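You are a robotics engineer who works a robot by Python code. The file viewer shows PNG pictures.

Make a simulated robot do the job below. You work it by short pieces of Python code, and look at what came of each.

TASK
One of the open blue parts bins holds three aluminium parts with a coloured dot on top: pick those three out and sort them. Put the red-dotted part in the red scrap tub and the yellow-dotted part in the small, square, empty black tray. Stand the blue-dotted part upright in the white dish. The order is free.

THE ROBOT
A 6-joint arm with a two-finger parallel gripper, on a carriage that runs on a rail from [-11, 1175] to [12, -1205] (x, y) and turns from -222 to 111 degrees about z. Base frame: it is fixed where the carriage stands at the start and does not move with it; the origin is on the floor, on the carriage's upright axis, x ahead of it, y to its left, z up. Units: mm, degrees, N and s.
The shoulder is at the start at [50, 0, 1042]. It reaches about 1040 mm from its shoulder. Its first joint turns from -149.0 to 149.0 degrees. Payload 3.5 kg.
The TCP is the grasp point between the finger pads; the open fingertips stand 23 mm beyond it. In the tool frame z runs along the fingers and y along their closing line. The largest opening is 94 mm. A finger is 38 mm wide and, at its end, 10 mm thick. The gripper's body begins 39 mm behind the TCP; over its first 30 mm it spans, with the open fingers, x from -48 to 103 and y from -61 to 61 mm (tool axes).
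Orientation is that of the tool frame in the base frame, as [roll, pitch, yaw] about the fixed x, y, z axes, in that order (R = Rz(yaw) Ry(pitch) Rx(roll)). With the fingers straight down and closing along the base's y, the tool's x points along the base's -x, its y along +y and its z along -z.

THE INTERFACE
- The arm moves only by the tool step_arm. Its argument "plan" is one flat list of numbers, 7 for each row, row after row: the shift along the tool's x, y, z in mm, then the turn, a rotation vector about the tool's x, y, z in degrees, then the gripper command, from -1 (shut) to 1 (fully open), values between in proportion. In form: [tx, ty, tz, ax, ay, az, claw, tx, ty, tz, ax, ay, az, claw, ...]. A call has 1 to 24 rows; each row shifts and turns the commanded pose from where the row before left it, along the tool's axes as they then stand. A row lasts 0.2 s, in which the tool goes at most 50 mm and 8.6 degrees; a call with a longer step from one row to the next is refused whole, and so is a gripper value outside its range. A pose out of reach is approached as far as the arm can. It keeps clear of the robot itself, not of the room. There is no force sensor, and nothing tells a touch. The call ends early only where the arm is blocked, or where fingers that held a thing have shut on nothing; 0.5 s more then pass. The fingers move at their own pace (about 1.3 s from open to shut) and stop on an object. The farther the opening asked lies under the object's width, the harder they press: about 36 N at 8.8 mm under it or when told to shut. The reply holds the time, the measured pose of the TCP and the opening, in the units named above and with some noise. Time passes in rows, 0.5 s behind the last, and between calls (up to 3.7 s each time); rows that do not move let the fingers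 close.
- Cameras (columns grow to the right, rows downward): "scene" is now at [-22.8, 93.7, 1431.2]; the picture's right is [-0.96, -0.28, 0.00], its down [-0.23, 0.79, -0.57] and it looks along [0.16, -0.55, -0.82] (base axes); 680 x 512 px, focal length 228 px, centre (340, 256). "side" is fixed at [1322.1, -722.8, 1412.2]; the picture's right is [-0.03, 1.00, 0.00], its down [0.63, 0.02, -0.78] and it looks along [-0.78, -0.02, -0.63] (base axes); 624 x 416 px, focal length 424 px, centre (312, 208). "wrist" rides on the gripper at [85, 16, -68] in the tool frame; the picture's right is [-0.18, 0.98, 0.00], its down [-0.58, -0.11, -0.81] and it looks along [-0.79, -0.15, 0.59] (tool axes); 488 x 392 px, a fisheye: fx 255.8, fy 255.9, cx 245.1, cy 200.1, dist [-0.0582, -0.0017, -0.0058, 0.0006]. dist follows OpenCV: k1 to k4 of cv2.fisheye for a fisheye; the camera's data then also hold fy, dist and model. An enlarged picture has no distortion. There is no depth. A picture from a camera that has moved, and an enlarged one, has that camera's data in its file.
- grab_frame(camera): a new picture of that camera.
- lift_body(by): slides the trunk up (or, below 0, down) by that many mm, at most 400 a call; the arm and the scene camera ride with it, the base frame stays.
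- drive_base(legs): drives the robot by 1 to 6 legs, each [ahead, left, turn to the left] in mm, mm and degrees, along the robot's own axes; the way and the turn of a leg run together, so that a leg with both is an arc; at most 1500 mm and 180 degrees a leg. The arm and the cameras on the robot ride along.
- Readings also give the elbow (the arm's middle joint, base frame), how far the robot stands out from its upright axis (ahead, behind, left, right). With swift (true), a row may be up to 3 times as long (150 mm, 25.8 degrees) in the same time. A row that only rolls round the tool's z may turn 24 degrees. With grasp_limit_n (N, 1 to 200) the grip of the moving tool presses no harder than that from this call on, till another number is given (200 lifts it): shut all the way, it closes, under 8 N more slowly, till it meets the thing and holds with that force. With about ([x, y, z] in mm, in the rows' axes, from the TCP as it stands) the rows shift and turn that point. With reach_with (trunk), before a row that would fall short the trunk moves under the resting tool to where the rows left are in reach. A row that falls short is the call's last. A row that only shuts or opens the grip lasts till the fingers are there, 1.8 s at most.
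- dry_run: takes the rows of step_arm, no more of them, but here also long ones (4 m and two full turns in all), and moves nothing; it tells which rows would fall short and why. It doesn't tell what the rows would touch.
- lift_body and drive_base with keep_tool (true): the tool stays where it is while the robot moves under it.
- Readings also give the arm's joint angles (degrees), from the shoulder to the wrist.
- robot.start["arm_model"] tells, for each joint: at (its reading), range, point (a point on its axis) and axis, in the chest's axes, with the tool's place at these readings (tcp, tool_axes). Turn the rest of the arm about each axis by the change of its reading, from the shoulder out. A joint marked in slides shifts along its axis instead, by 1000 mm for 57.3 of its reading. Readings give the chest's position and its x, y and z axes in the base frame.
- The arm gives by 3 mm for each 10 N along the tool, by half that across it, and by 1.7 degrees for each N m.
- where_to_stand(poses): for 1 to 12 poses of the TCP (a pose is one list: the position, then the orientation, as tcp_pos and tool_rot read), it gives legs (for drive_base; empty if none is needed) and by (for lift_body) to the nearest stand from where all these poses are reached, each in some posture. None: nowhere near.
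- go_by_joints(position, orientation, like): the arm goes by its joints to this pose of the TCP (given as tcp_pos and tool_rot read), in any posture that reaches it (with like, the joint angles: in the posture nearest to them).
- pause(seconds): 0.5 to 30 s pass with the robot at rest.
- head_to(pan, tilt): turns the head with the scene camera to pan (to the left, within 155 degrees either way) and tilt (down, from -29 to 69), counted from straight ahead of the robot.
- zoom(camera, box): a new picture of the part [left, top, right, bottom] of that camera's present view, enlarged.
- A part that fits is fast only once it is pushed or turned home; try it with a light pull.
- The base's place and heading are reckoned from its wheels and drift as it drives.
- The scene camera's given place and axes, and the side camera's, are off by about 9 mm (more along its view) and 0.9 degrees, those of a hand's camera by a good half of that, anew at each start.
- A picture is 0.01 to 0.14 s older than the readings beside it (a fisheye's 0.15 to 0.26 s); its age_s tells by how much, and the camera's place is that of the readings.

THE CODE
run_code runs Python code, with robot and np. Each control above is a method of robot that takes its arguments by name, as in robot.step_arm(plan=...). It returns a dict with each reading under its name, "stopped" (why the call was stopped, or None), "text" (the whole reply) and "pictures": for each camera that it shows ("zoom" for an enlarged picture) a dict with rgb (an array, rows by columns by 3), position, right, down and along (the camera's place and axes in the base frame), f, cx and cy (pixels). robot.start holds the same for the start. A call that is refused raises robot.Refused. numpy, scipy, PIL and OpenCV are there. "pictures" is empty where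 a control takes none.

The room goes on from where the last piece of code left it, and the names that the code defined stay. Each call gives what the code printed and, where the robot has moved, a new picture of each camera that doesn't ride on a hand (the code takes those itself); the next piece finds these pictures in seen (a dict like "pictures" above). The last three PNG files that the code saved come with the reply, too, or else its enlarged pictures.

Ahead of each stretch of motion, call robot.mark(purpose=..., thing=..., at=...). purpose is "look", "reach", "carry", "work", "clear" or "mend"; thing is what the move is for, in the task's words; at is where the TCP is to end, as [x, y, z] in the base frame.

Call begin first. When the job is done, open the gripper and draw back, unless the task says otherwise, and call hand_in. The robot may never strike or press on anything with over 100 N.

Request:
begin()

```text
The code runs in /workdir/runs/start0.
t: 0.0
tcp_pos: [213.7, -527.2, 870.3]
tool_rot: [-180.0, -0.1, 180.0]
gripper_width: 94.3
joint angles: [72.8, 0.0, 4.4, 4.4, 0.0, -90.0, -72.8]
elbow: [187.2, -433.5, 1044.3]
trunk travel left (down, up): [-567.0, 403.0]
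robot x, y, heading: [0.7, 0.6, -0.0]
stands out: [262.0, 218.0, 1386.0, 1416.0]
chest position: [-0.7, 0.7, 1042.0]
chest axes: [[1.0, 0.0, 0.0], [0.0, 1.0, 0.0], [0.0, 0.0, 1.0]]
head pan, tilt: [-73.7, 54.9]
at 0 s; pictures: scene, side
```

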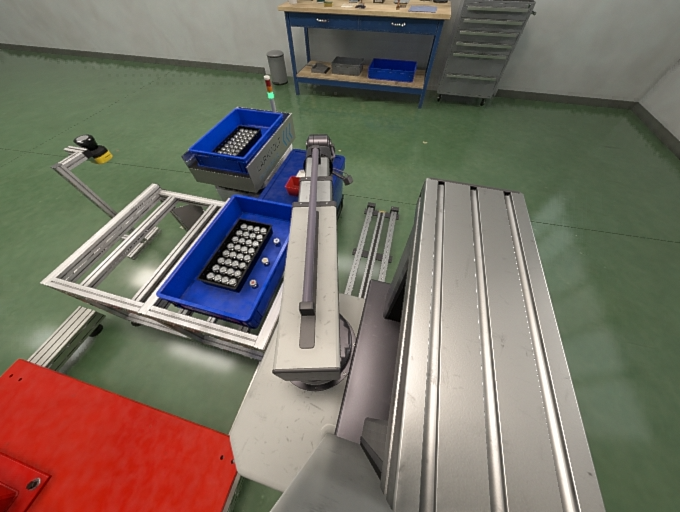

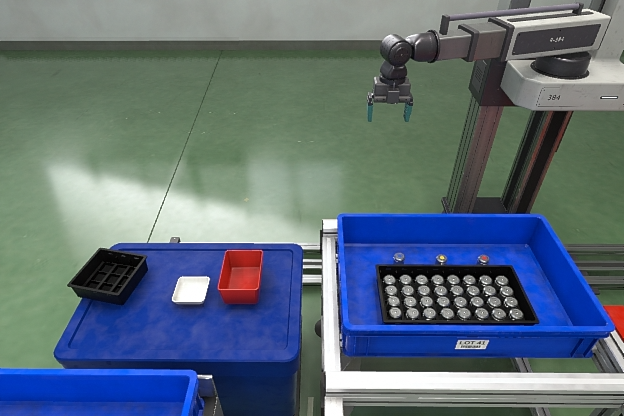

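```python
import pprint
s=robot.start
for k,v in s.items():
    if k not in('pictures','text'): print(k, v)
for k,p in s['pictures'].items():
    print(k,{a:b for a,b in p.items() if a!='rgb'})
from PIL import Image
z1=robot.zoom(camera='side',box=[385,225,505,305])
z2=robot.zoom(camera='scene',box=[225,220,310,305])
z3=robot.zoom(camera='side',box=[55,210,295,370])
for z in (z1,z2,z3):
    p=z['pictures']['zoom'];print({a:b for a,b in p.items() if a!='rgb'},p['rgb'].shape)
```

```text
stopped None
t 0.0
tcp_pos [213.7, -527.2, 870.3]
tool_rot [-180.0, -0.1, 180.0]
gripper_width 94.3
joint angles [72.8, 0.0, 4.4, 4.4, 0.0, -90.0, -72.8]
elbow [187.2, -433.5, 1044.3]
trunk travel left (down, up) [-567.0, 403.0]
robot x, y, heading [0.7, 0.6, -0.0]
stands out [262.0, 218.0, 1386.0, 1416.0]
chest position [-0.7, 0.7, 1042.0]
chest axes [[1.0, 0.0, 0.0], [0.0, 1.0, 0.0], [0.0, 0.0, 1.0]]
head pan, tilt [-73.7, 54.9]
arm_model {'at': [72.79, 0.0, 4.37, 4.37, 0.0, -89.98, -72.8], 'range': [[-147.0, 147.0], [0.0, 0.0], [0.0, 14.0], [0.0, 14.0], [-164.0, 164.0], [-115.0, 115.0], [-172.0, 172.0]], 'point': [[50.0, 0.0, -110.0], [50.0, 0.0, 0.0], [155.4, -340.4, 0.0], [183.9, -432.4, 0.0], [183.9, -432.4, 0.0], [213.5, -528.0, 0.0], [213.5, -528.0, -65.0]], 'axis': [[0.0, 0.0, -1.0], [0.0, 0.0, 0.0], [0.2959, -0.9552, 0.0], [0.2959, -0.9552, 0.0], [0.2959, -0.9552, 0.0], [-0.9552, -0.2959, 0.0], [0.0001, -0.0003, -1.0]], 'slides': [False, False, True, True, False, False, False], 'tcp': [213.5, -528.0, -172.0], 'tool_axes': [[-1.0, -0.0001, -0.0001], [-0.0001, 1.0, -0.0003], [0.0001, -0.0003, -1.0]]}
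scene {'position': array([ -22.8,   93.7, 1431.2]), 'right': array([-0.96  , -0.2798,  0.    ]), 'down': array([-0.2291,  0.7859, -0.5744]), 'along': array([ 0.1607, -0.5514, -0.8186]), 'f': 228.2, 'cx': 340.0, 'cy': 256.0, 'age_s': 0.039}
wrist {'position': array([ 128.6, -512.9,  937.4]), 'right': array([ 1.847e-01,  9.828e-01, -9.000e-04]), 'down': array([ 0.5808, -0.1084,  0.8068]), 'along': array([ 0.7928, -0.1495, -0.5909]), 'f': 255.8, 'cx': 245.1, 'cy': 200.1, 'fy': 255.9, 'dist': array([-0.0582, -0.0017, -0.0058,  0.0006]), 'model': 'fisheye', 'age_s': 0.179}
side {'position': array([1322.1, -722.8, 1412.2]), 'right': array([-0.028 ,  0.9996,  0.    ]), 'down': array([ 0.6273,  0.0176, -0.7786]), 'along': array([-0.7783, -0.0218, -0.6275]), 'f': 423.9, 'cx': 312.0, 'cy': 208.0, 'age_s': 0.114}
{'position': array([1322.1, -722.8, 1412.2]), 'right': array([-0.028 ,  0.9996,  0.    ]), 'down': array([ 0.6273,  0.0176, -0.7786]), 'along': array([-0.7783, -0.0218, -0.6275]), 'f': 2204.0, 'cx': -379.6, 'cy': -88.4, 'age_s': 0.114} (416, 624, 3)
{'position': array([ -22.8,   93.7, 1431.2]), 'right': array([-0.96  , -0.2798,  0.    ]), 'down': array([-0.2291,  0.7859, -0.5744]), 'along': array([ 0.1607, -0.5514, -0.8186]), 'f': 1374.8, 'cx': 776.7, 'cy': 216.8, 'age_s': 0.039} (512, 680, 3)
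{'position': array([1322.1, -722.8, 1412.2]), 'right': array([-0.028 ,  0.9996,  0.    ]), 'down': array([ 0.6273,  0.0176, -0.7786]), 'along': array([-0.7783, -0.0218, -0.6275]), 'f': 1102.0, 'cx': 668.2, 'cy': -5.2, 'age_s': 0.114} (416, 624, 3)
at 0 s; pictures: 002_zoom.png, 003_zoom.png, 004_zoom.png
```

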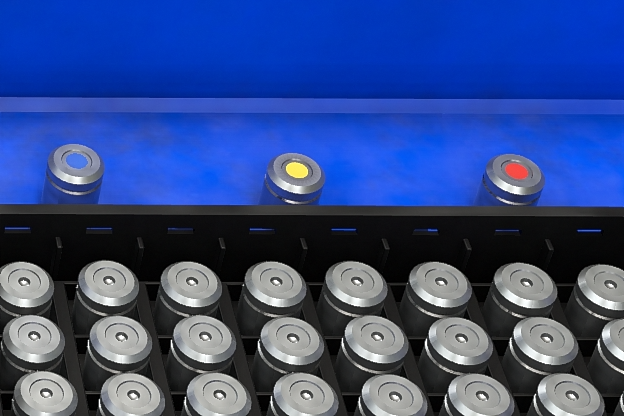

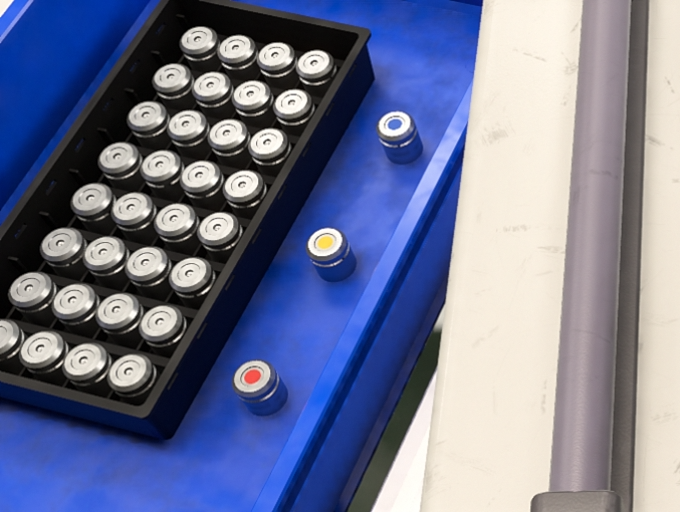

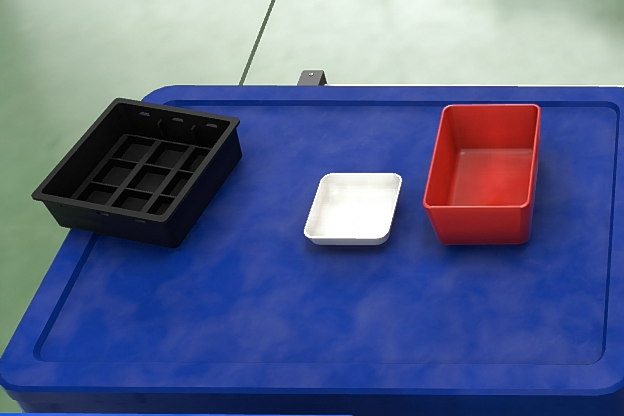

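```python
import cv2
from scipy.spatial.transform import Rotation as Rot
np.set_printoptions(precision=1,suppress=True)
def ray(p,u,v):
    if p.get('model')=='fisheye':
        K=np.array([[p['f'],0,p['cx']],[0,p['fy'],p['cy']],[0,0,1.]])
        x,y=cv2.fisheye.undistortPoints(np.array([[[u,v]]],float),K,np.array(p['dist'],float))[0,0]
    else:
        x=(u-p['cx'])/p['f'];y=(v-p['cy'])/p.get('fy',p['f'])
    d=x*np.array(p['right'])+y*np.array(p['down'])+np.array(p['along'])
    return np.array(p['position'],float),d/np.linalg.norm(d)
def tri(*rays):
    A=np.zeros((3,3));b=np.zeros(3)
    for o,d in rays:
        M=np.eye(3)-np.outer(d,d);A+=M;b+=M@o
    X=np.linalg.solve(A,b)
    return X,[round(float(np.linalg.norm(np.cross(X-o,d))),1) for o,d in rays]
def onz(p,u,v,z):
    o,d=ray(p,u,v);return o+d*(z-o[2])/d[2]
def proj(p,X):
    d=np.array(X,float)-p['position'];c=np.array([d@p['right'],d@p['down'],d@p['along']])
    if p.get('model')=='fisheye':
        r=np.hypot(c[0],c[1]);th=np.arctan2(r,c[2]);k=p['dist'];t=th*(1+k[0]*th**2+k[1]*th**4+k[2]*th**6+k[3]*th**8)
        return np.array([p['cx']+p['f']*t*c[0]/r,p['cy']+p['fy']*t*c[1]/r])
    return np.array([p['cx']+p['f']*c[0]/c[2],p['cy']+p['f']*c[1]/c[2]])
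Z1=z1['pictures']['zoom'];Z2=z2['pictures']['zoom'];Z3=z3['pictures']['zoom']
SC=s['pictures']['scene'];SD=s['pictures']['side'];W0=s['pictures']['wrist']
for n,a,b in [('blue',(76,160),(395,123)),('yel',(297,170),(325,242)),('red',(516,171),(253,377))]:
    print(n,tri(ray(Z1,*a),ray(Z2,*b)))
Image.fromarray(W0['rgb']).resize((976,784),Image.LANCZOS).save('w.png')
def zm(cam,box):
    return robot.zoom(camera=cam,box=box)['pictures']['zoom']
Z4=zm('scene',[140,170,350,345]);Image.fromarray(Z4['rgb']).save('a.png')
Z5=zm('side',[315,185,624,391]);Image.fromarray(Z5['rgb']).save('b.png')
```

```text
blue (array([ 472.3, -498.5,  558.7]), [1.9, 1.9])
yel (array([ 474.2, -378.6,  556. ]), [2.7, 2.7])
red (array([ 470.3, -259. ,  554.5]), [3.4, 3.4])
at 0 s; pictures: w.png, a.png, b.png
```

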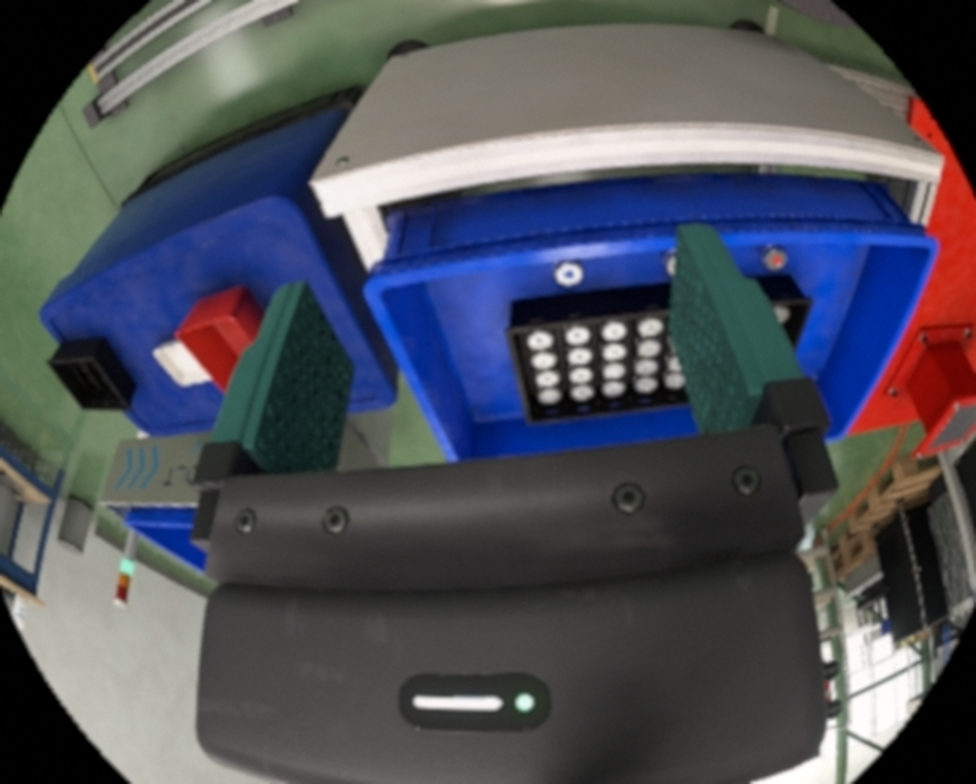

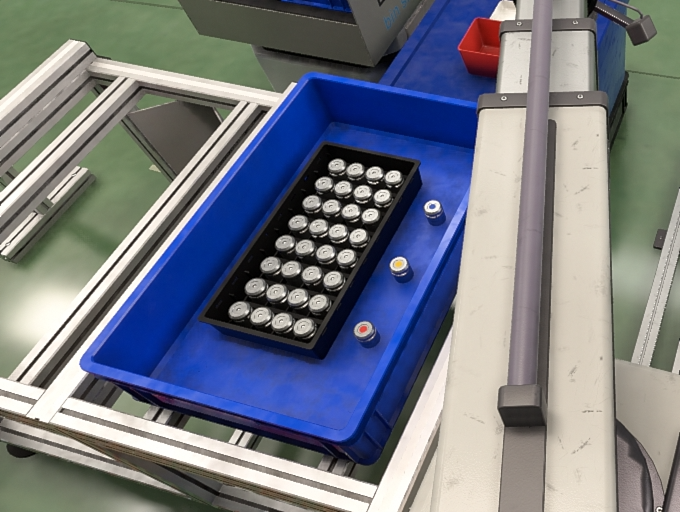

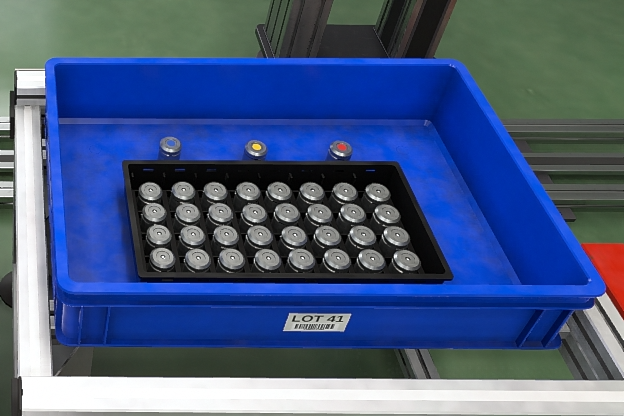

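```python
pairs={'bin far(+x) -y':((305,74),(52,291)),'bin +x +y':((81,362),(606,293)),'bin -x +y':((352,441),(460,59)),
'ins -x -y':((420,161),(123,160)),'ins +x -y':((324,143),(137,277)),'ins +x +y':((199,319),(453,279)),'ins -x +y':((311,348),(397,162)),
}
for n,(a,b) in pairs.items(): print(n,tri(ray(Z4,*a),ray(Z5,*b)))
W1=zm('wrist',[230,95,420,175]);Image.fromarray(W1['rgb']).save('a.png')
W2=zm('wrist',[15,125,145,225]);Image.fromarray(W2['rgb']).save('b.png')
Z6=zm('scene',[270,140,355,210]);Image.fromarray(Z6['rgb']).save('c.png')
for p in (W1,W2,Z6):print({a:b for a,b in p.items() if a!='rgb'},p['rgb'].shape)
```

```text
bin far(+x) -y (array([ 778.7, -668.9,  634.8]), [8.9, 8.9])
bin +x +y (array([757.4, -80.4, 632.2]), [3.0, 3.0])
bin -x +y (array([365.6, -83.8, 632.5]), [1.1, 1.1])
ins -x -y (array([ 525.4, -571.3,  577.8]), [2.2, 2.2])
ins +x -y (array([ 709.9, -568.8,  573.2]), [4.6, 4.6])
ins +x +y (array([ 700. , -199.7,  572.2]), [3.6, 3.6])
ins -x +y (array([ 515.8, -203.4,  574.5]), [3.8, 3.8])
{'position': array([ 128.6, -512.9,  937.4]), 'right': array([ 0.2,  1. , -0. ]), 'down': array([ 0.6, -0.1,  0.8]), 'along': array([ 0.8, -0.1, -0.6]), 'f': 484.3, 'cx': 30.6, 'cy': 404.9, 'age_s': 0.179} (488, 488, 3)
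{'position': array([ 128.6, -512.9,  937.4]), 'right': array([ 0.2,  1. , -0. ]), 'down': array([ 0.6, -0.1,  0.8]), 'along': array([ 0.8, -0.1, -0.6]), 'f': 439.4, 'cx': 671.7, 'cy': 319.6, 'age_s': 0.179} (488, 488, 3)
{'position': array([ -22.8,   93.7, 1431.2]), 'right': array([-1. , -0.3,  0. ]), 'down': array([-0.2,  0.8, -0.6]), 'along': array([ 0.2, -0.6, -0.8]), 'f': 1669.4, 'cx': 541.1, 'cy': 848.5, 'age_s': 0.039} (512, 680, 3)
at 0 s; pictures: a.png, b.png, c.png
```

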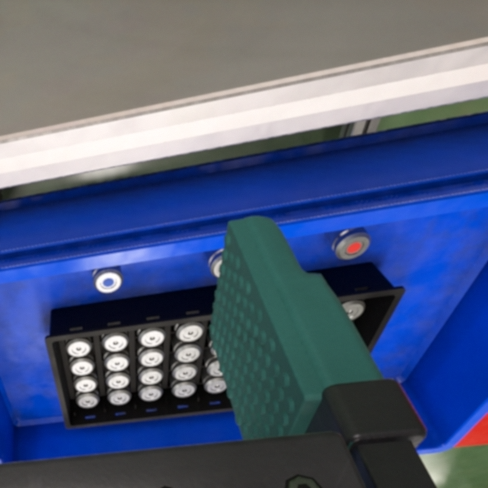

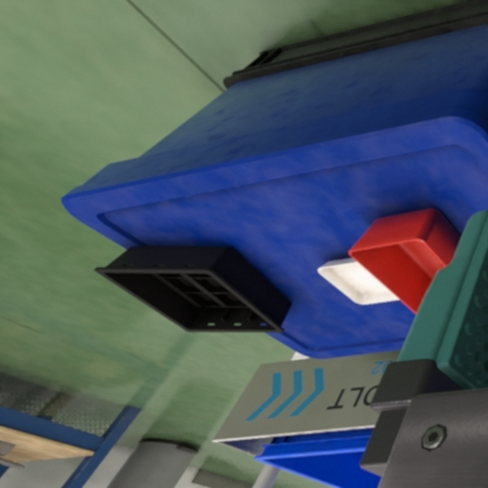

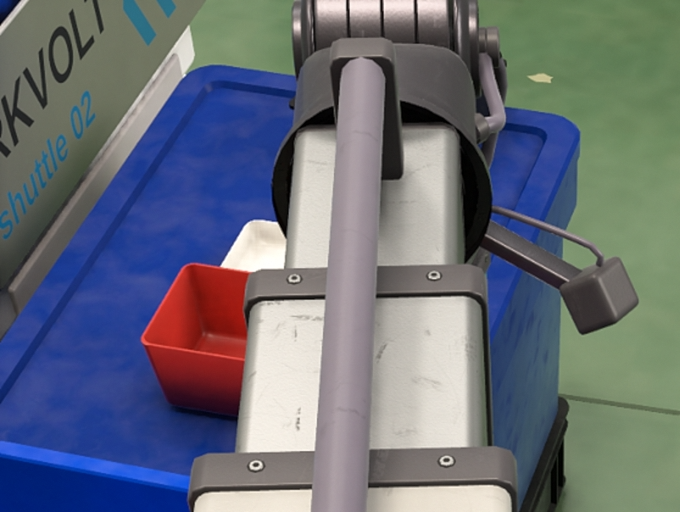

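```python
Z7=zm('side',[60,235,164,315]);Image.fromarray(Z7['rgb']).resize((1248,832),Image.LANCZOS).save('a.png')
Z8=zm('side',[165,240,275,314]);Image.fromarray(Z8['rgb']).resize((1248,832),Image.LANCZOS).save('b.png')
Z9=zm('side',[320,25,480,132]);Image.fromarray(Z9['rgb']).resize((1248,832),Image.LANCZOS).save('c.png')
for p in (Z7,Z8,Z9):print({a:b for a,b in p.items() if a!='rgb'},p['rgb'].shape)
T=np.array(s['tcp_pos'])
for d in ([0,47,-23],[0,-47,-23],[0,52,-23],[0,-52,-23],[0,0,0]): print(d,2*proj(Z9,T+d))
```

```text
{'position': array([1322.1, -722.8, 1412.2]), 'right': array([-0.,  1.,  0.]), 'down': array([ 0.6,  0. , -0.8]), 'along': array([-0.8, -0. , -0.6]), 'f': 2204.0, 'cx': 1352.0, 'cy': -140.4, 'age_s': 0.114} (416, 624, 3)
{'position': array([1322.1, -722.8, 1412.2]), 'right': array([-0.,  1.,  0.]), 'down': array([ 0.6,  0. , -0.8]), 'along': array([-0.8, -0. , -0.6]), 'f': 2382.7, 'cx': 829.2, 'cy': -179.9, 'age_s': 0.114} (416, 624, 3)
{'position': array([1322.1, -722.8, 1412.2]), 'right': array([-0.,  1.,  0.]), 'down': array([ 0.6,  0. , -0.8]), 'along': array([-0.8, -0. , -0.6]), 'f': 1647.9, 'cx': -30.1, 'cy': 711.5, 'age_s': 0.114} (416, 624, 3)
[0, 47, -23] [683.7 739.8]
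[0, -47, -23] [427.4 736.5]
[0, 52, -23] [697.4 740. ]
[0, -52, -23] [413.7 736.3]
[0, 0, 0] [562.8 680.7]
at 0 s; pictures: a.png, b.png, c.png
```

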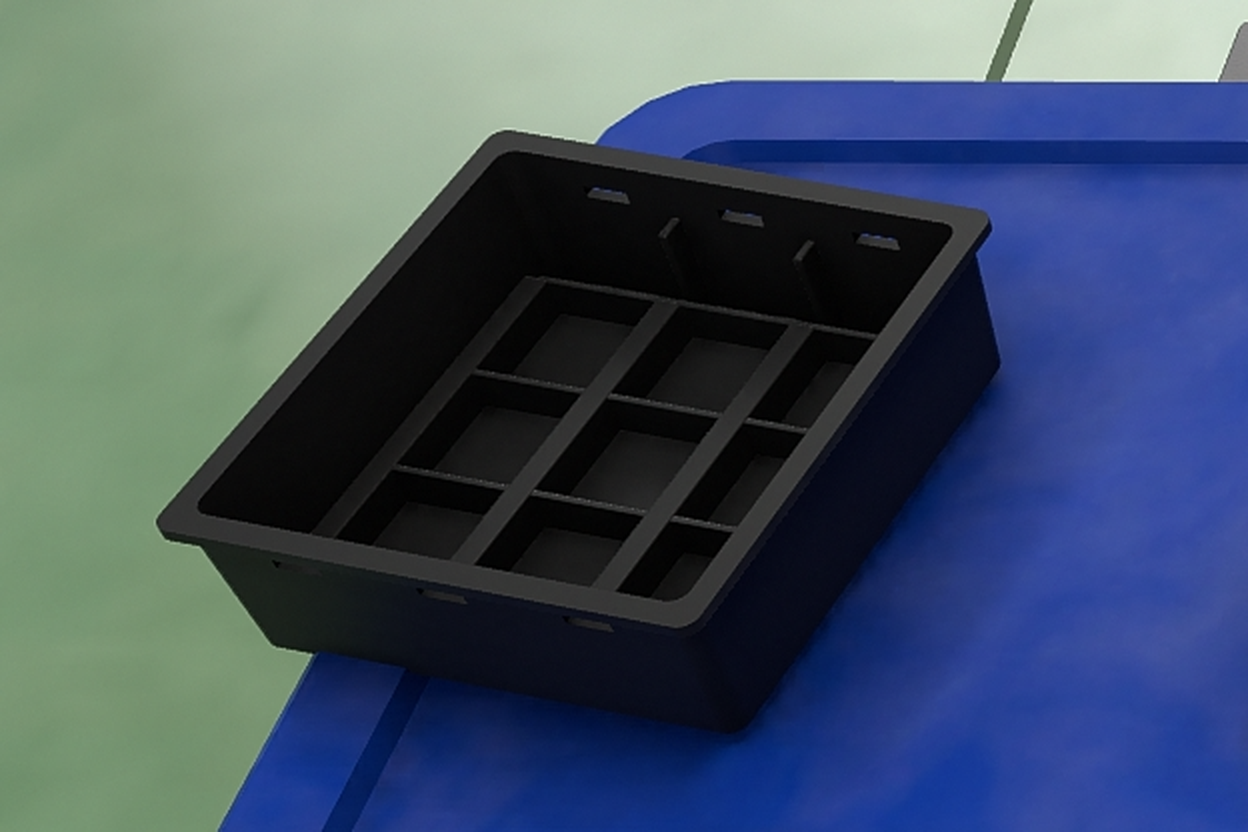

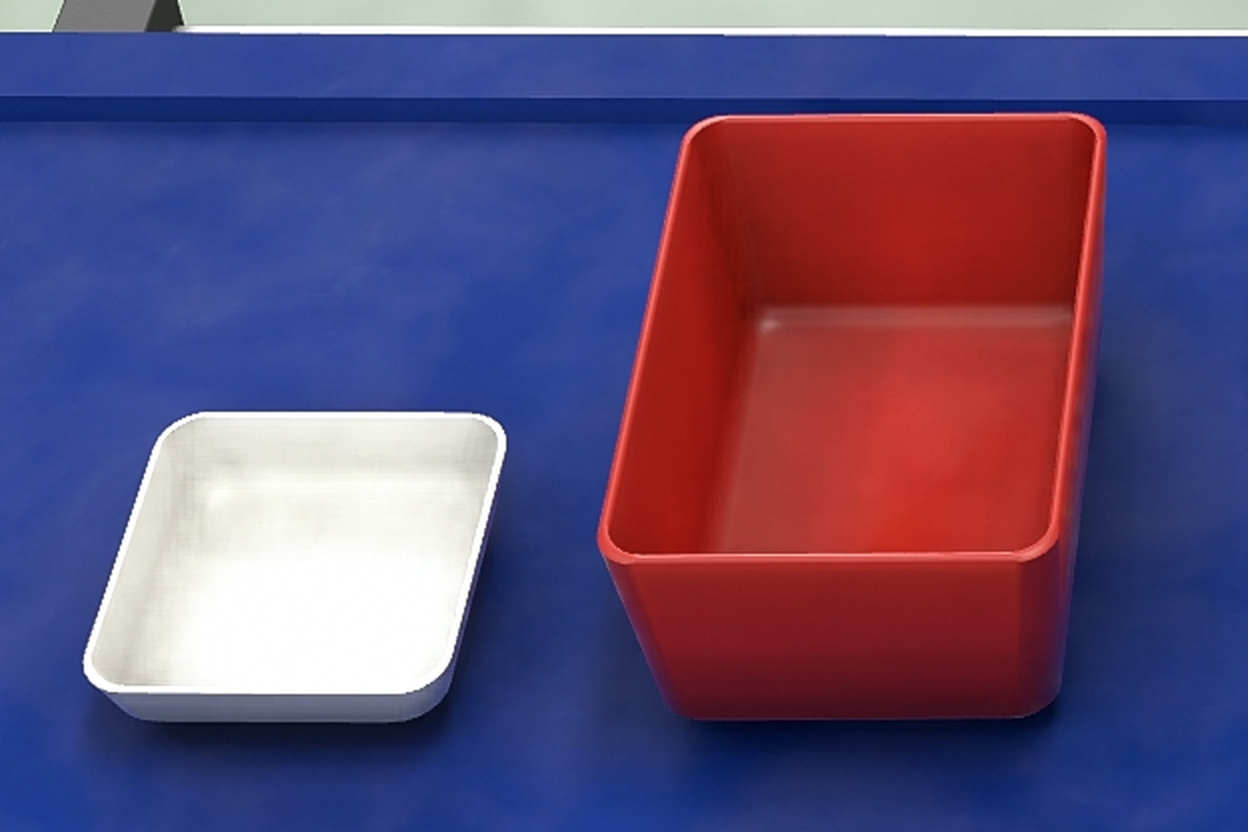

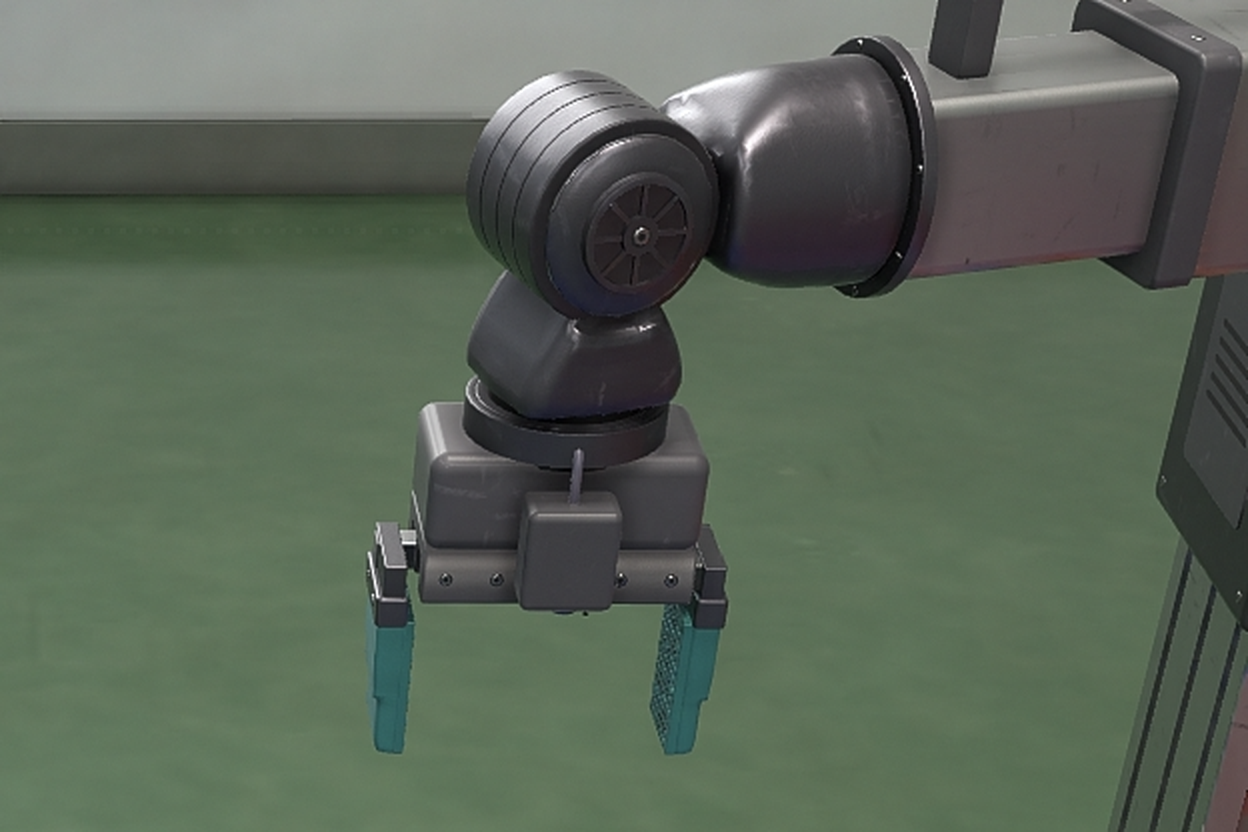

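```python
h=lambda u,v:(u/2,v/2)
print('tray -x -y',tri(ray(Z7,*h(497,127)),ray(W2,94,269)))
print('tray -x +y',tri(ray(Z7,*h(998,212)),ray(W2,209,272)))
print('tray +x +y',tri(ray(Z7,*h(697,632)),ray(W2,285,332)))
print('tray +x -y',tri(ray(Z7,*h(150,528)),ray(W2,188,332)))
print('tub +x +y',tri(ray(Z8,*h(1056,558)),ray(Z6,139,344)))
print('tub +x -y',tri(ray(Z8,*h(594,558)),ray(Z6,185,262)))
print('tub -x -y',tri(ray(Z8,*h(688,115)),ray(W2,346,251)))
print('dish +x -y',tri(ray(Z8,*h(74,692)),ray(Z6,248,218)))
print('dish -x -y',tri(ray(Z8,*h(168,411)),ray(W2,315,267)))
for plan in ([0,0,50,0,0,0,1],[0,0,300,0,0,0,1],[-258,29,150,0,0,-90,1]):
    try: print(robot.dry_run(plan=plan)['text'])
    except Exception as e: print('ref',e)
print(robot.where_to_stand(poses=[[472,-498,555,180,0,-90],[470,-259,555,180,0,-90],[480,-1350,520,180,0,-90]])['text'])
```

```text
tray -x -y (array([  423.2, -1385.4,   521.2]), [0.5, 0.5])
tray -x +y (array([  455.3, -1228.4,   524.1]), [0.1, 0.1])
tray +x +y (array([  603. , -1258.5,   520.9]), [0.8, 0.8])
tray +x -y (array([  572.5, -1415.6,   521.3]), [1.4, 1.4])
tub +x +y (array([ 602.1, -882.8,  557.2]), [0.9, 0.9])
tub +x -y (array([ 607.1, -988.9,  560. ]), [1.3, 1.3])
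tub -x -y (array([ 444.3, -997.4,  537.8]), [2.9, 2.9])
dish +x -y (array([  610.8, -1119.4,   514.2]), [3.3, 3.3])
dish -x -y (array([  504.3, -1127.7,   487.8]), [2.0, 2.0])
would fall short: row 1 (row 1: the arm can't take that pose from this posture; short by 49.0 mm and 0.0 degrees; the last pose is in reach with the trunk moved by -50.0 mm; with reach_with the robot looks for a place from which the rows are in reach)
would fall short: row 1 (row 1: the arm can't take that pose from this posture; short by 299.0 mm and 0.0 degrees; the last pose is in reach with the trunk moved by -300.0 mm; with reach_with the robot looks for a place from which the rows are in reach)
would fall short: row 1 (row 1: the arm can't take that pose from this posture; short by 298.0 mm and 90.0 degrees; the last pose is in reach with the trunk moved by -150.0 mm; with reach_with the robot looks for a place from which the rows are in reach)
legs: None
by: None
at 0 s; pictures: scene, side
```

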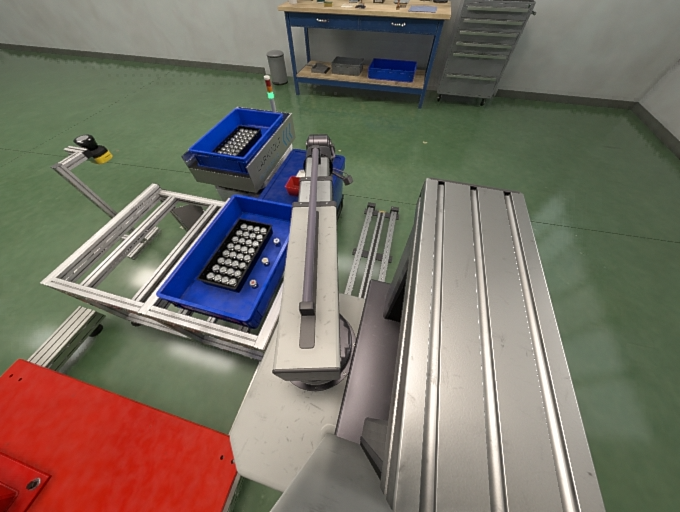

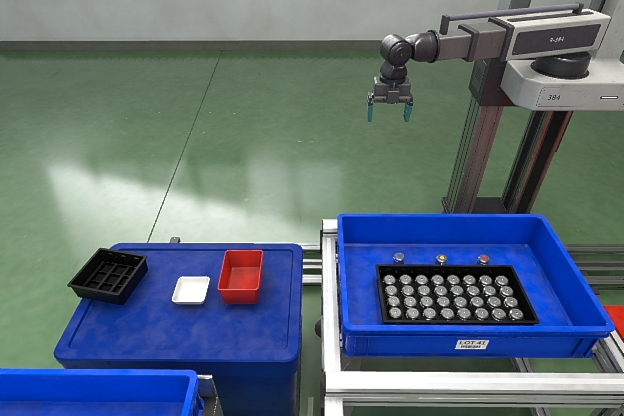

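```python
print('rack corner',tri(ray(W0,155,91),ray(Z5,16,70)))
print('bin -x -y',tri(ray(W0,181,141),ray(Z5,46,58)))
print('lid -x +y',tri(ray(W0,142,97),ray(SD,303,243)))
print('lid -x -y',tri(ray(W0,20,157),ray(SD,113,243)))
print('blue',tri(ray(W1,108,282),ray(Z1,76,160),ray(Z2,395,123)))
print('red',tri(ray(W1,353,247),ray(Z1,516,171),ray(Z2,253,377)))
Za=zm('side',[420,0,624,136]);Image.fromarray(Za['rgb']).resize((1248,832),Image.LANCZOS).save('a.png')
Zb=zm('scene',[235,232,295,292]);Image.fromarray(Zb['rgb']).resize((1360,1024),Image.LANCZOS).save('b.png')
W3=zm('wrist',[245,100,325,180]);Image.fromarray(W3['rgb']).resize((976,976),Image.LANCZOS).save('c.png')
for p in (Za,Zb,W3):print({a:b for a,b in p.items() if a!='rgb'},p['rgb'].shape)
```

```text
rack corner (array([ 303.1, -714. ,  542.3]), [3.1, 3.1])
bin -x -y (array([ 370. , -670.2,  622.7]), [4.4, 4.4])
lid -x +y (array([ 338.1, -779.3,  474.6]), [0.2, 0.2])
lid -x -y (array([  354.2, -1385.8,   467.7]), [5.2, 5.2])
blue (array([ 466.3, -497.3,  552.3]), [8.6, 1.8, 8.9])
red (array([ 467.6, -260.4,  548.3]), [7.3, 3.9, 7.5])
{'position': array([1322.1, -722.8, 1412.2]), 'right': array([-0.,  1.,  0.]), 'down': array([ 0.6,  0. , -0.8]), 'along': array([-0.8, -0. , -0.6]), 'f': 1296.5, 'cx': -330.4, 'cy': 636.2, 'age_s': 0.114} (416, 624, 3)
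{'position': array([ -22.8,   93.7, 1431.2]), 'right': array([-1. , -0.3,  0. ]), 'down': array([-0.2,  0.8, -0.6]), 'along': array([ 0.2, -0.6, -0.8]), 'f': 1947.6, 'cx': 980.0, 'cy': 204.8, 'age_s': 0.039} (512, 680, 3)
{'position': array([ 128.6, -512.9,  937.4]), 'right': array([ 0.2,  1. , -0. ]), 'down': array([ 0.6, -0.1,  0.8]), 'along': array([ 0.8, -0.1, -0.6]), 'f': 1368.1, 'cx': 6.2, 'cy': 595.6, 'age_s': 0.179} (488, 488, 3)
at 0 s; pictures: a.png, b.png, c.png
```

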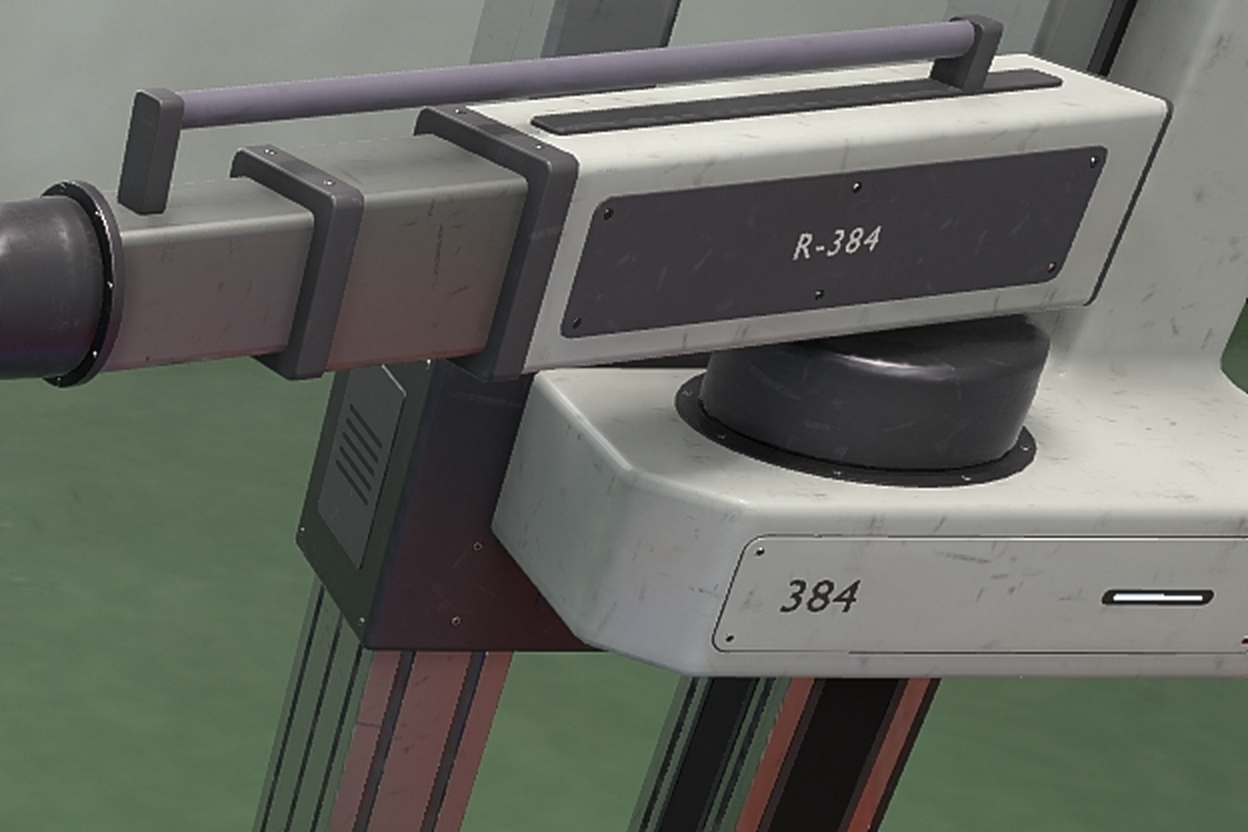

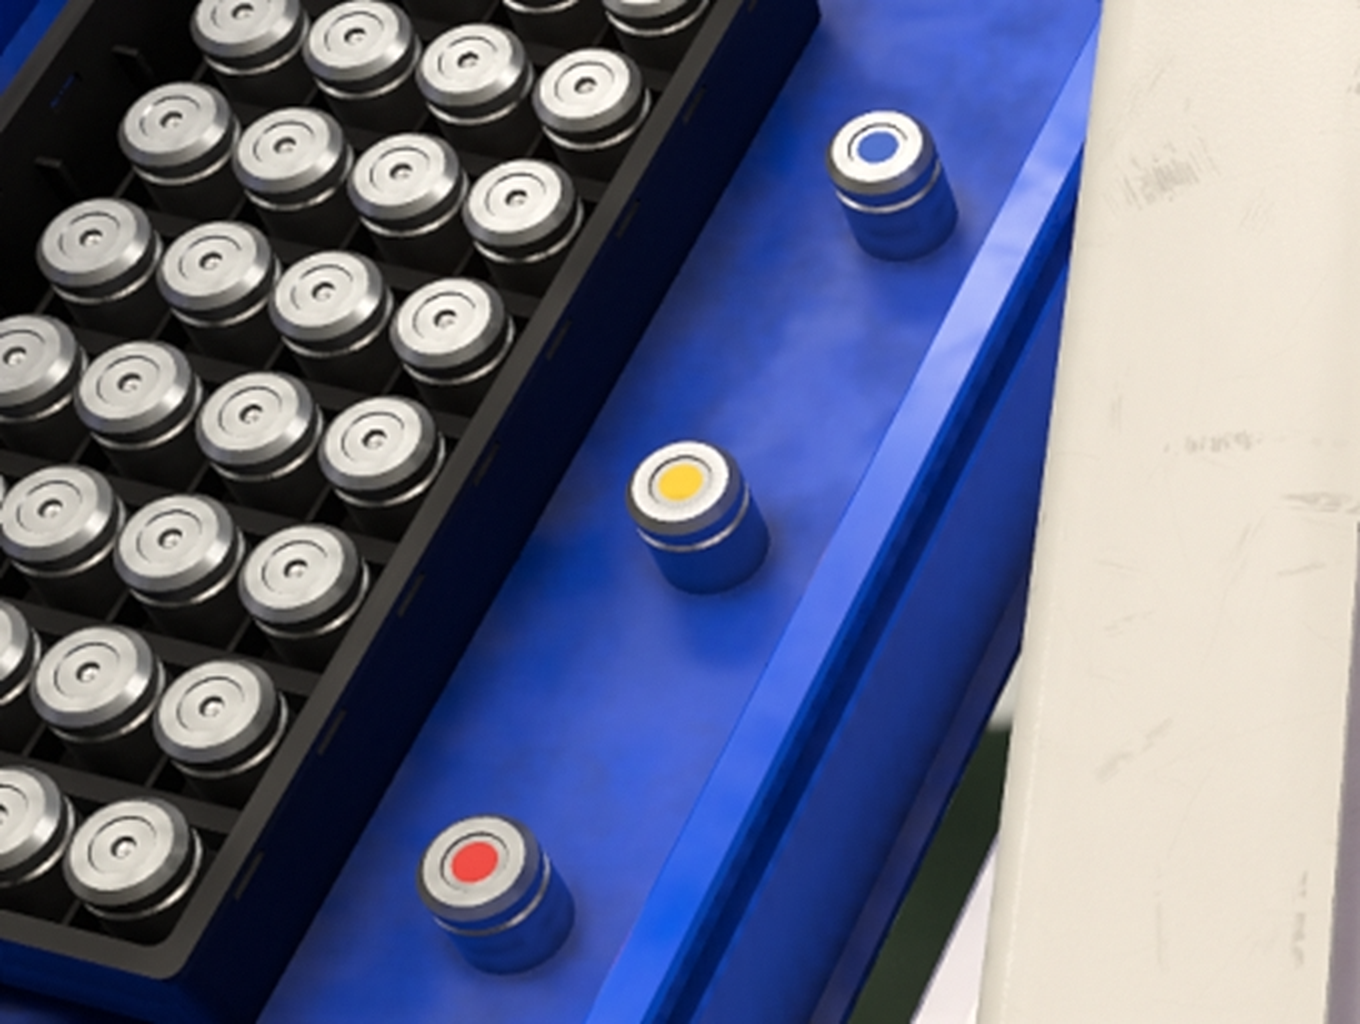

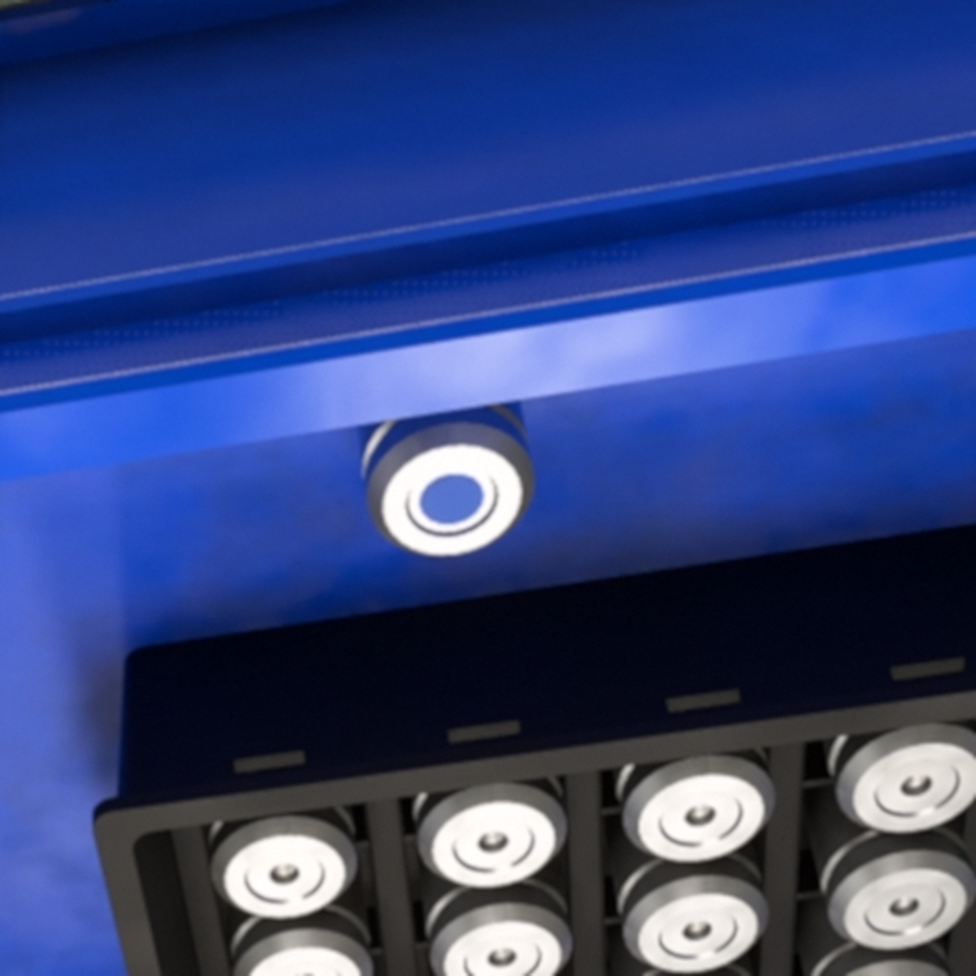

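```python
from scipy.optimize import least_squares
SIG={'side':(6,0.6),'scene':(6,0.6),'wrist':(3,0.35)}
CAM=['side','scene','wrist']
ERR={c:np.zeros(6) for c in CAM}
def fix(p,c,e=None):
    e=ERR[c] if e is None else e
    R=np.array([p['right'],p['down'],p['along']]).T
    R2=R@Rot.from_rotvec(np.radians(e[3:])).as_matrix()
    q={k:v for k,v in p.items()}
    q['position']=p['position']+R@e[:3];q['right'],q['down'],q['along']=R2.T
    return q
OBS=[]
def ob(n,c,p,u,v,sg=1.0,k=1): OBS.append((n,c,p,u/k,v/k,sg))
ob('blue','side',Z1,76.5,160.5);ob('yel','side',Z1,297,170.5);ob('red','side',Z1,516.5,171)
ob('blue','scene',Zb,878,147,1,2);ob('yel','scene',Zb,681,482,1,2);ob('red','scene',Zb,475,862,1,2)
ob('blue','wrist',W3,451,499,1.5,2);ob('red','wrist',W1,353.5,247.5,1)
# first row of the insert's parts
ob('p1','side',Z1,26,281);ob('p2','side',Z1,107,280);ob('p3','side',Z1,191,281);ob('p4','side',Z1,276,281);ob('p7','side',Z1,526,283)
ob('p1','scene',Z2,314,63);ob('p2','scene',Zb,586,86,1,2);ob('p3','scene',Zb,517,198,1,2);ob('p4','scene',Zb,446,319,1,2);ob('p7','scene',Zb,213,707,1,2)
ob('p1','wrist',W3,284,874,1.5,2);ob('p2','wrist',W3,492,842,1.5,2);ob('p3','wrist',W3,699,816,1.5,2);ob('p4','wrist',W3,916,786,1.5,2)
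ob('q8','side',Z5,407,258,1);ob('q8','scene',Z4,238,309,1);ob('q1','side',Z5,162,257,1);ob('q1','scene',Z2,197,39,1)
for n,a,b in [('t1',(497,127),(94,269)),('t2',(998,212),(209,272)),('t3',(697,632),(285,332)),('t4',(150,528),(188,332))]:
    ob(n,'side',Z7,*a,3,2);ob(n,'wrist',W2,*b,1.5)
ob('u3','side',Z8,1056,558,3,2);ob('u3','scene',Z6,139,344,2);ob('u4','side',Z8,594,558,3,2);ob('u4','scene',Z6,185,262,2)
ob('u1','side',Z8,688,115,3,2);ob('u1','wrist',W2,346,251,1.5)
KNOWN={'fl':(T+[18,-52,-23],1.5),'fr':(T+[18,52,-23],1.5)}
ob('fl','side',Z9,389,752,1.5,2);ob('fr','side',Z9,680,753,1.5,2)
LEVEL=[(['blue','yel','red'],0.5),(['p1','p2','p3','p4','p7','q1','q8'],0.7),(['u1','u3','u4'],1)]
def solve(verbose=True):
    global PT
    names=sorted({o[0] for o in OBS})
    X0=[KNOWN[n][0] if n in KNOWN else tri(*[ray(o[2],o[3],o[4]) for o in OBS if o[0]==n])[0] for n in names]
    def res(x):
        E={c:x[6*i:6*i+6] for i,c in enumerate(CAM)};P=dict(zip(names,x[18:].reshape(-1,3)));r=[]
        for n,c,p,u,v,sg in OBS: r+=list((proj(fix(p,c,E[c]),P[n])-[u,v])/sg)
        for c in CAM: r+=list(E[c][:3]/SIG[c][0]/np.array([1,1,1.5]))+list(E[c][3:]/SIG[c][1])
        for n,(X,sg) in KNOWN.items(): r+=list((P[n]-X)/sg)
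        for g,sg in LEVEL:
            z=np.array([P[n][2] for n in g]);r+=list((z-z.mean())/sg)
        return np.array(r)
    o=least_squares(res,np.r_[np.zeros(18),np.ravel(X0)],loss='soft_l1')
    C=np.linalg.inv(o.jac.T@o.jac);sd=np.sqrt(np.diag(C))[18:].reshape(-1,3)
    for i,c in enumerate(CAM): ERR[c]=o.x[6*i:6*i+6];print(c,ERR[c].round(2).tolist())
    PT=dict(zip(names,o.x[18:].reshape(-1,3)))
    if verbose:
        for n,d in zip(names,sd): print(n,PT[n],d)
    r=o.fun[:2*len(OBS)].reshape(-1,2)
    print('big',[(a[0],a[1],b.round(1).tolist()) for a,b in zip(OBS,r) if abs(b).max()>2],'cost',o.cost)
solve()
q=fix(Zb,'scene')
for hh in (35,40,45):
    a=np.linspace(0,2*np.pi,90)
    print(hh,[np.array([2*proj(q,PT[n]+[15*np.cos(t),15*np.sin(t),-hh]) for t in a]).max(0) for n in('blue','yel','red')])
q=fix(Z5,'side');q4=fix(Z4,'scene')
for n,(a,b) in pairs.items(): print(n,tri(ray(q4,*a),ray(q,*b)))
```

```text
side [3.85, 0.19, 0.58, -0.07, 0.18, 0.45]
scene [0.02, 4.06, 5.08, -0.72, 0.36, 0.71]
wrist [-0.19, 1.86, -8.66, 0.06, 0.44, 0.24]
blue [ 462.5 -490.   544.5] [4.  2.3 3.6]
fl [ 231.8 -579.9  847. ] [1.4 1.3 1.3]
fr [ 231.8 -474.9  847.2] [1.4 1.3 1.3]
p1 [ 553.2 -529.6  548.3] [4.1 2.7 3.7]
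p2 [ 551.7 -486.7  548.1] [4.  2.7 3.7]
p3 [ 551.8 -444.   548.2] [4.  2.7 3.7]
p4 [ 551.1 -400.5  548.3] [4.1 2.8 3.7]
p7 [ 550.2 -272.3  548.2] [4.2 3.3 3.7]
q1 [ 661.4 -528.7  547.9] [4.4 3.3 3.8]
q8 [ 659.5 -230.   548.5] [4.8 4.1 3.8]
red [ 465.6 -251.3  543.9] [4.1 3.2 3.7]
t1 [  420.3 -1377.7   522.6] [6.8 7.2 5.2]
t2 [  452.2 -1222.1   524.9] [6.2 5.9 4.9]
t3 [  600.2 -1252.6   521.5] [6.3 6.4 5.3]
t4 [  569.1 -1408.8   522.3] [6.9 7.6 5.5]
u1 [ 442.3 -992.2  538.5] [5.3 4.2 4.2]
u3 [ 586.9 -879.8  538.4] [4.9 3.7 4.2]
u4 [ 590.3 -988.2  538.7] [5.2 4.2 4.2]
yel [ 466.8 -370.6  543.9] [4.  2.7 3.7]
big [] cost 9.974648425130205
35 [array([957.3, 263.3]), array([769.3, 597. ]), array([576.1, 976.5])]
40 [array([960.9, 273.5]), array([773.8, 606.5]), array([581.7, 985. ])]
45 [array([964.5, 283.5]), array([778.4, 615.9]), array([587.3, 993.5])]
bin far(+x) -y (array([ 766.9, -665.5,  618.1]), [6.0, 6.0])
bin +x +y (array([757.3, -76.6, 622.8]), [2.3, 2.3])
bin -x +y (array([363.7, -75.6, 623.5]), [2.5, 2.5])
ins -x -y (array([ 514.4, -564.2,  563.7]), [0.2, 0.2])
ins +x -y (array([ 699.9, -563.9,  557.9]), [1.4, 1.4])
ins +x +y (array([ 697.2, -194.5,  561.3]), [1.1, 1.1])
ins -x +y (array([ 512. , -196.2,  564. ]), [0.1, 0.1])
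at 0 s; pictures: none, as the robot has not moved
```

```python
last=s
def show(r):
    global last
    last=r
    print({k:r[k] for k in ('stopped','t','tcp_pos','tool_rot','gripper_width','joint angles','robot x, y, heading','chest position') if k in r})
def claw(w): return float(np.clip(2*w/94-1,-1,1))
def level_plan(xy,yaw,c0,c1=None,n=None,vmax=46,wmax=8.2):
    c1=c0 if c1 is None else c1
    p0=np.array(last['tcp_pos'][:2]);y0=last['tool_rot'][2]
    d=np.array(xy,float)-p0;dy=0 if yaw is None else (yaw-y0+180)%360-180
    def prof(n):
        w=np.minimum(np.minimum(np.arange(n)+.7,np.arange(n)[::-1]+.7)/3,1);return w/w.sum()
    if n is None:
        n=2
        while prof(n).max()*np.linalg.norm(d)>vmax or prof(n).max()*abs(dy)>wmax:n+=1
    rows=[];y=y0;f=0
    for w in prof(n):
        R=Rot.from_euler('xyz',[180,0,y],degrees=True).as_matrix()
        t=R.T@np.r_[d*w,0];f+=w
        rows+=[float(t[0]),float(t[1]),0.,0.,0.,float(-dy*w),float(np.clip(c0+(c1-c0)*min(1,f*1.5),-1,1))];y+=dy*w
    return rows
plan=level_plan(PT['blue'][:2],-90,1,claw(50))
print(len(plan)//7,robot.dry_run(plan=plan)['text'])
robot.mark(purpose='reach',thing='blue-dotted part',at=[462.5,-490,544])
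show(robot.step_arm(plan=plan))
def zat(cam,X,half,name=None,k=2):
    p=robot.grab_frame(camera=cam)['pictures'][cam]
    u,v=proj(fix(p,cam),X);H,Wd=p['rgb'].shape[:2]
    hx=half*(1 if cam=='wrist' else Wd/H)
    q=zm(cam,[int(max(0,u-hx)),int(max(0,v-half)),int(min(Wd,u+hx)),int(min(H,v+half))])
    if name: Image.fromarray(q['rgb']).resize((q['rgb'].shape[1]*k,q['rgb'].shape[0]*k),Image.LANCZOS).save(name)
    return q
W4=zat('wrist',[500,-430,545],60,'a.png')
W5=zat('wrist',[530,-980,500],60,'b.png')
S1=zat('side',np.array(last['tcp_pos'])+[0,0,30],45,'c.png')
for n in ('blue','yel','red','p1','p2','p3','p4'):print(n,2*proj(fix(W4,'wrist'),PT[n]))
```

```text
14 every row is in reach
{'stopped': None, 't': 3.2, 'tcp_pos': [461.2, -489.8, 868.5], 'tool_rot': [179.9, 0.1, -90.2], 'gripper_width': 49.9, 'joint angles': [50.0, 0.0, 6.9, 6.9, 0.0, -90.2, -139.9], 'robot x, y, heading': [0.7, 0.6, -0.0], 'chest position': [-0.7, 0.7, 1042.0]}
Traceback (most recent call last):
  File "code8", line 35, in <module>
    W5=zat('wrist',[530,-980,500],60,'b.png')
  File "code8", line 31, in zat
    q=zm(cam,[int(max(0,u-hx)),int(max(0,v-half)),int(min(Wd,u+hx)),int(min(H,v+half))])
  File "code2", line 33, in zm
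    return robot.zoom(camera=cam,box=box)['pictures']['zoom']
           ~~~~~~~~~~^^^^^^^^^^^^^^^^^^^^
Refused: -42 is not a number from 0 to 392
at 3 s; pictures: scene, side, a.png
```

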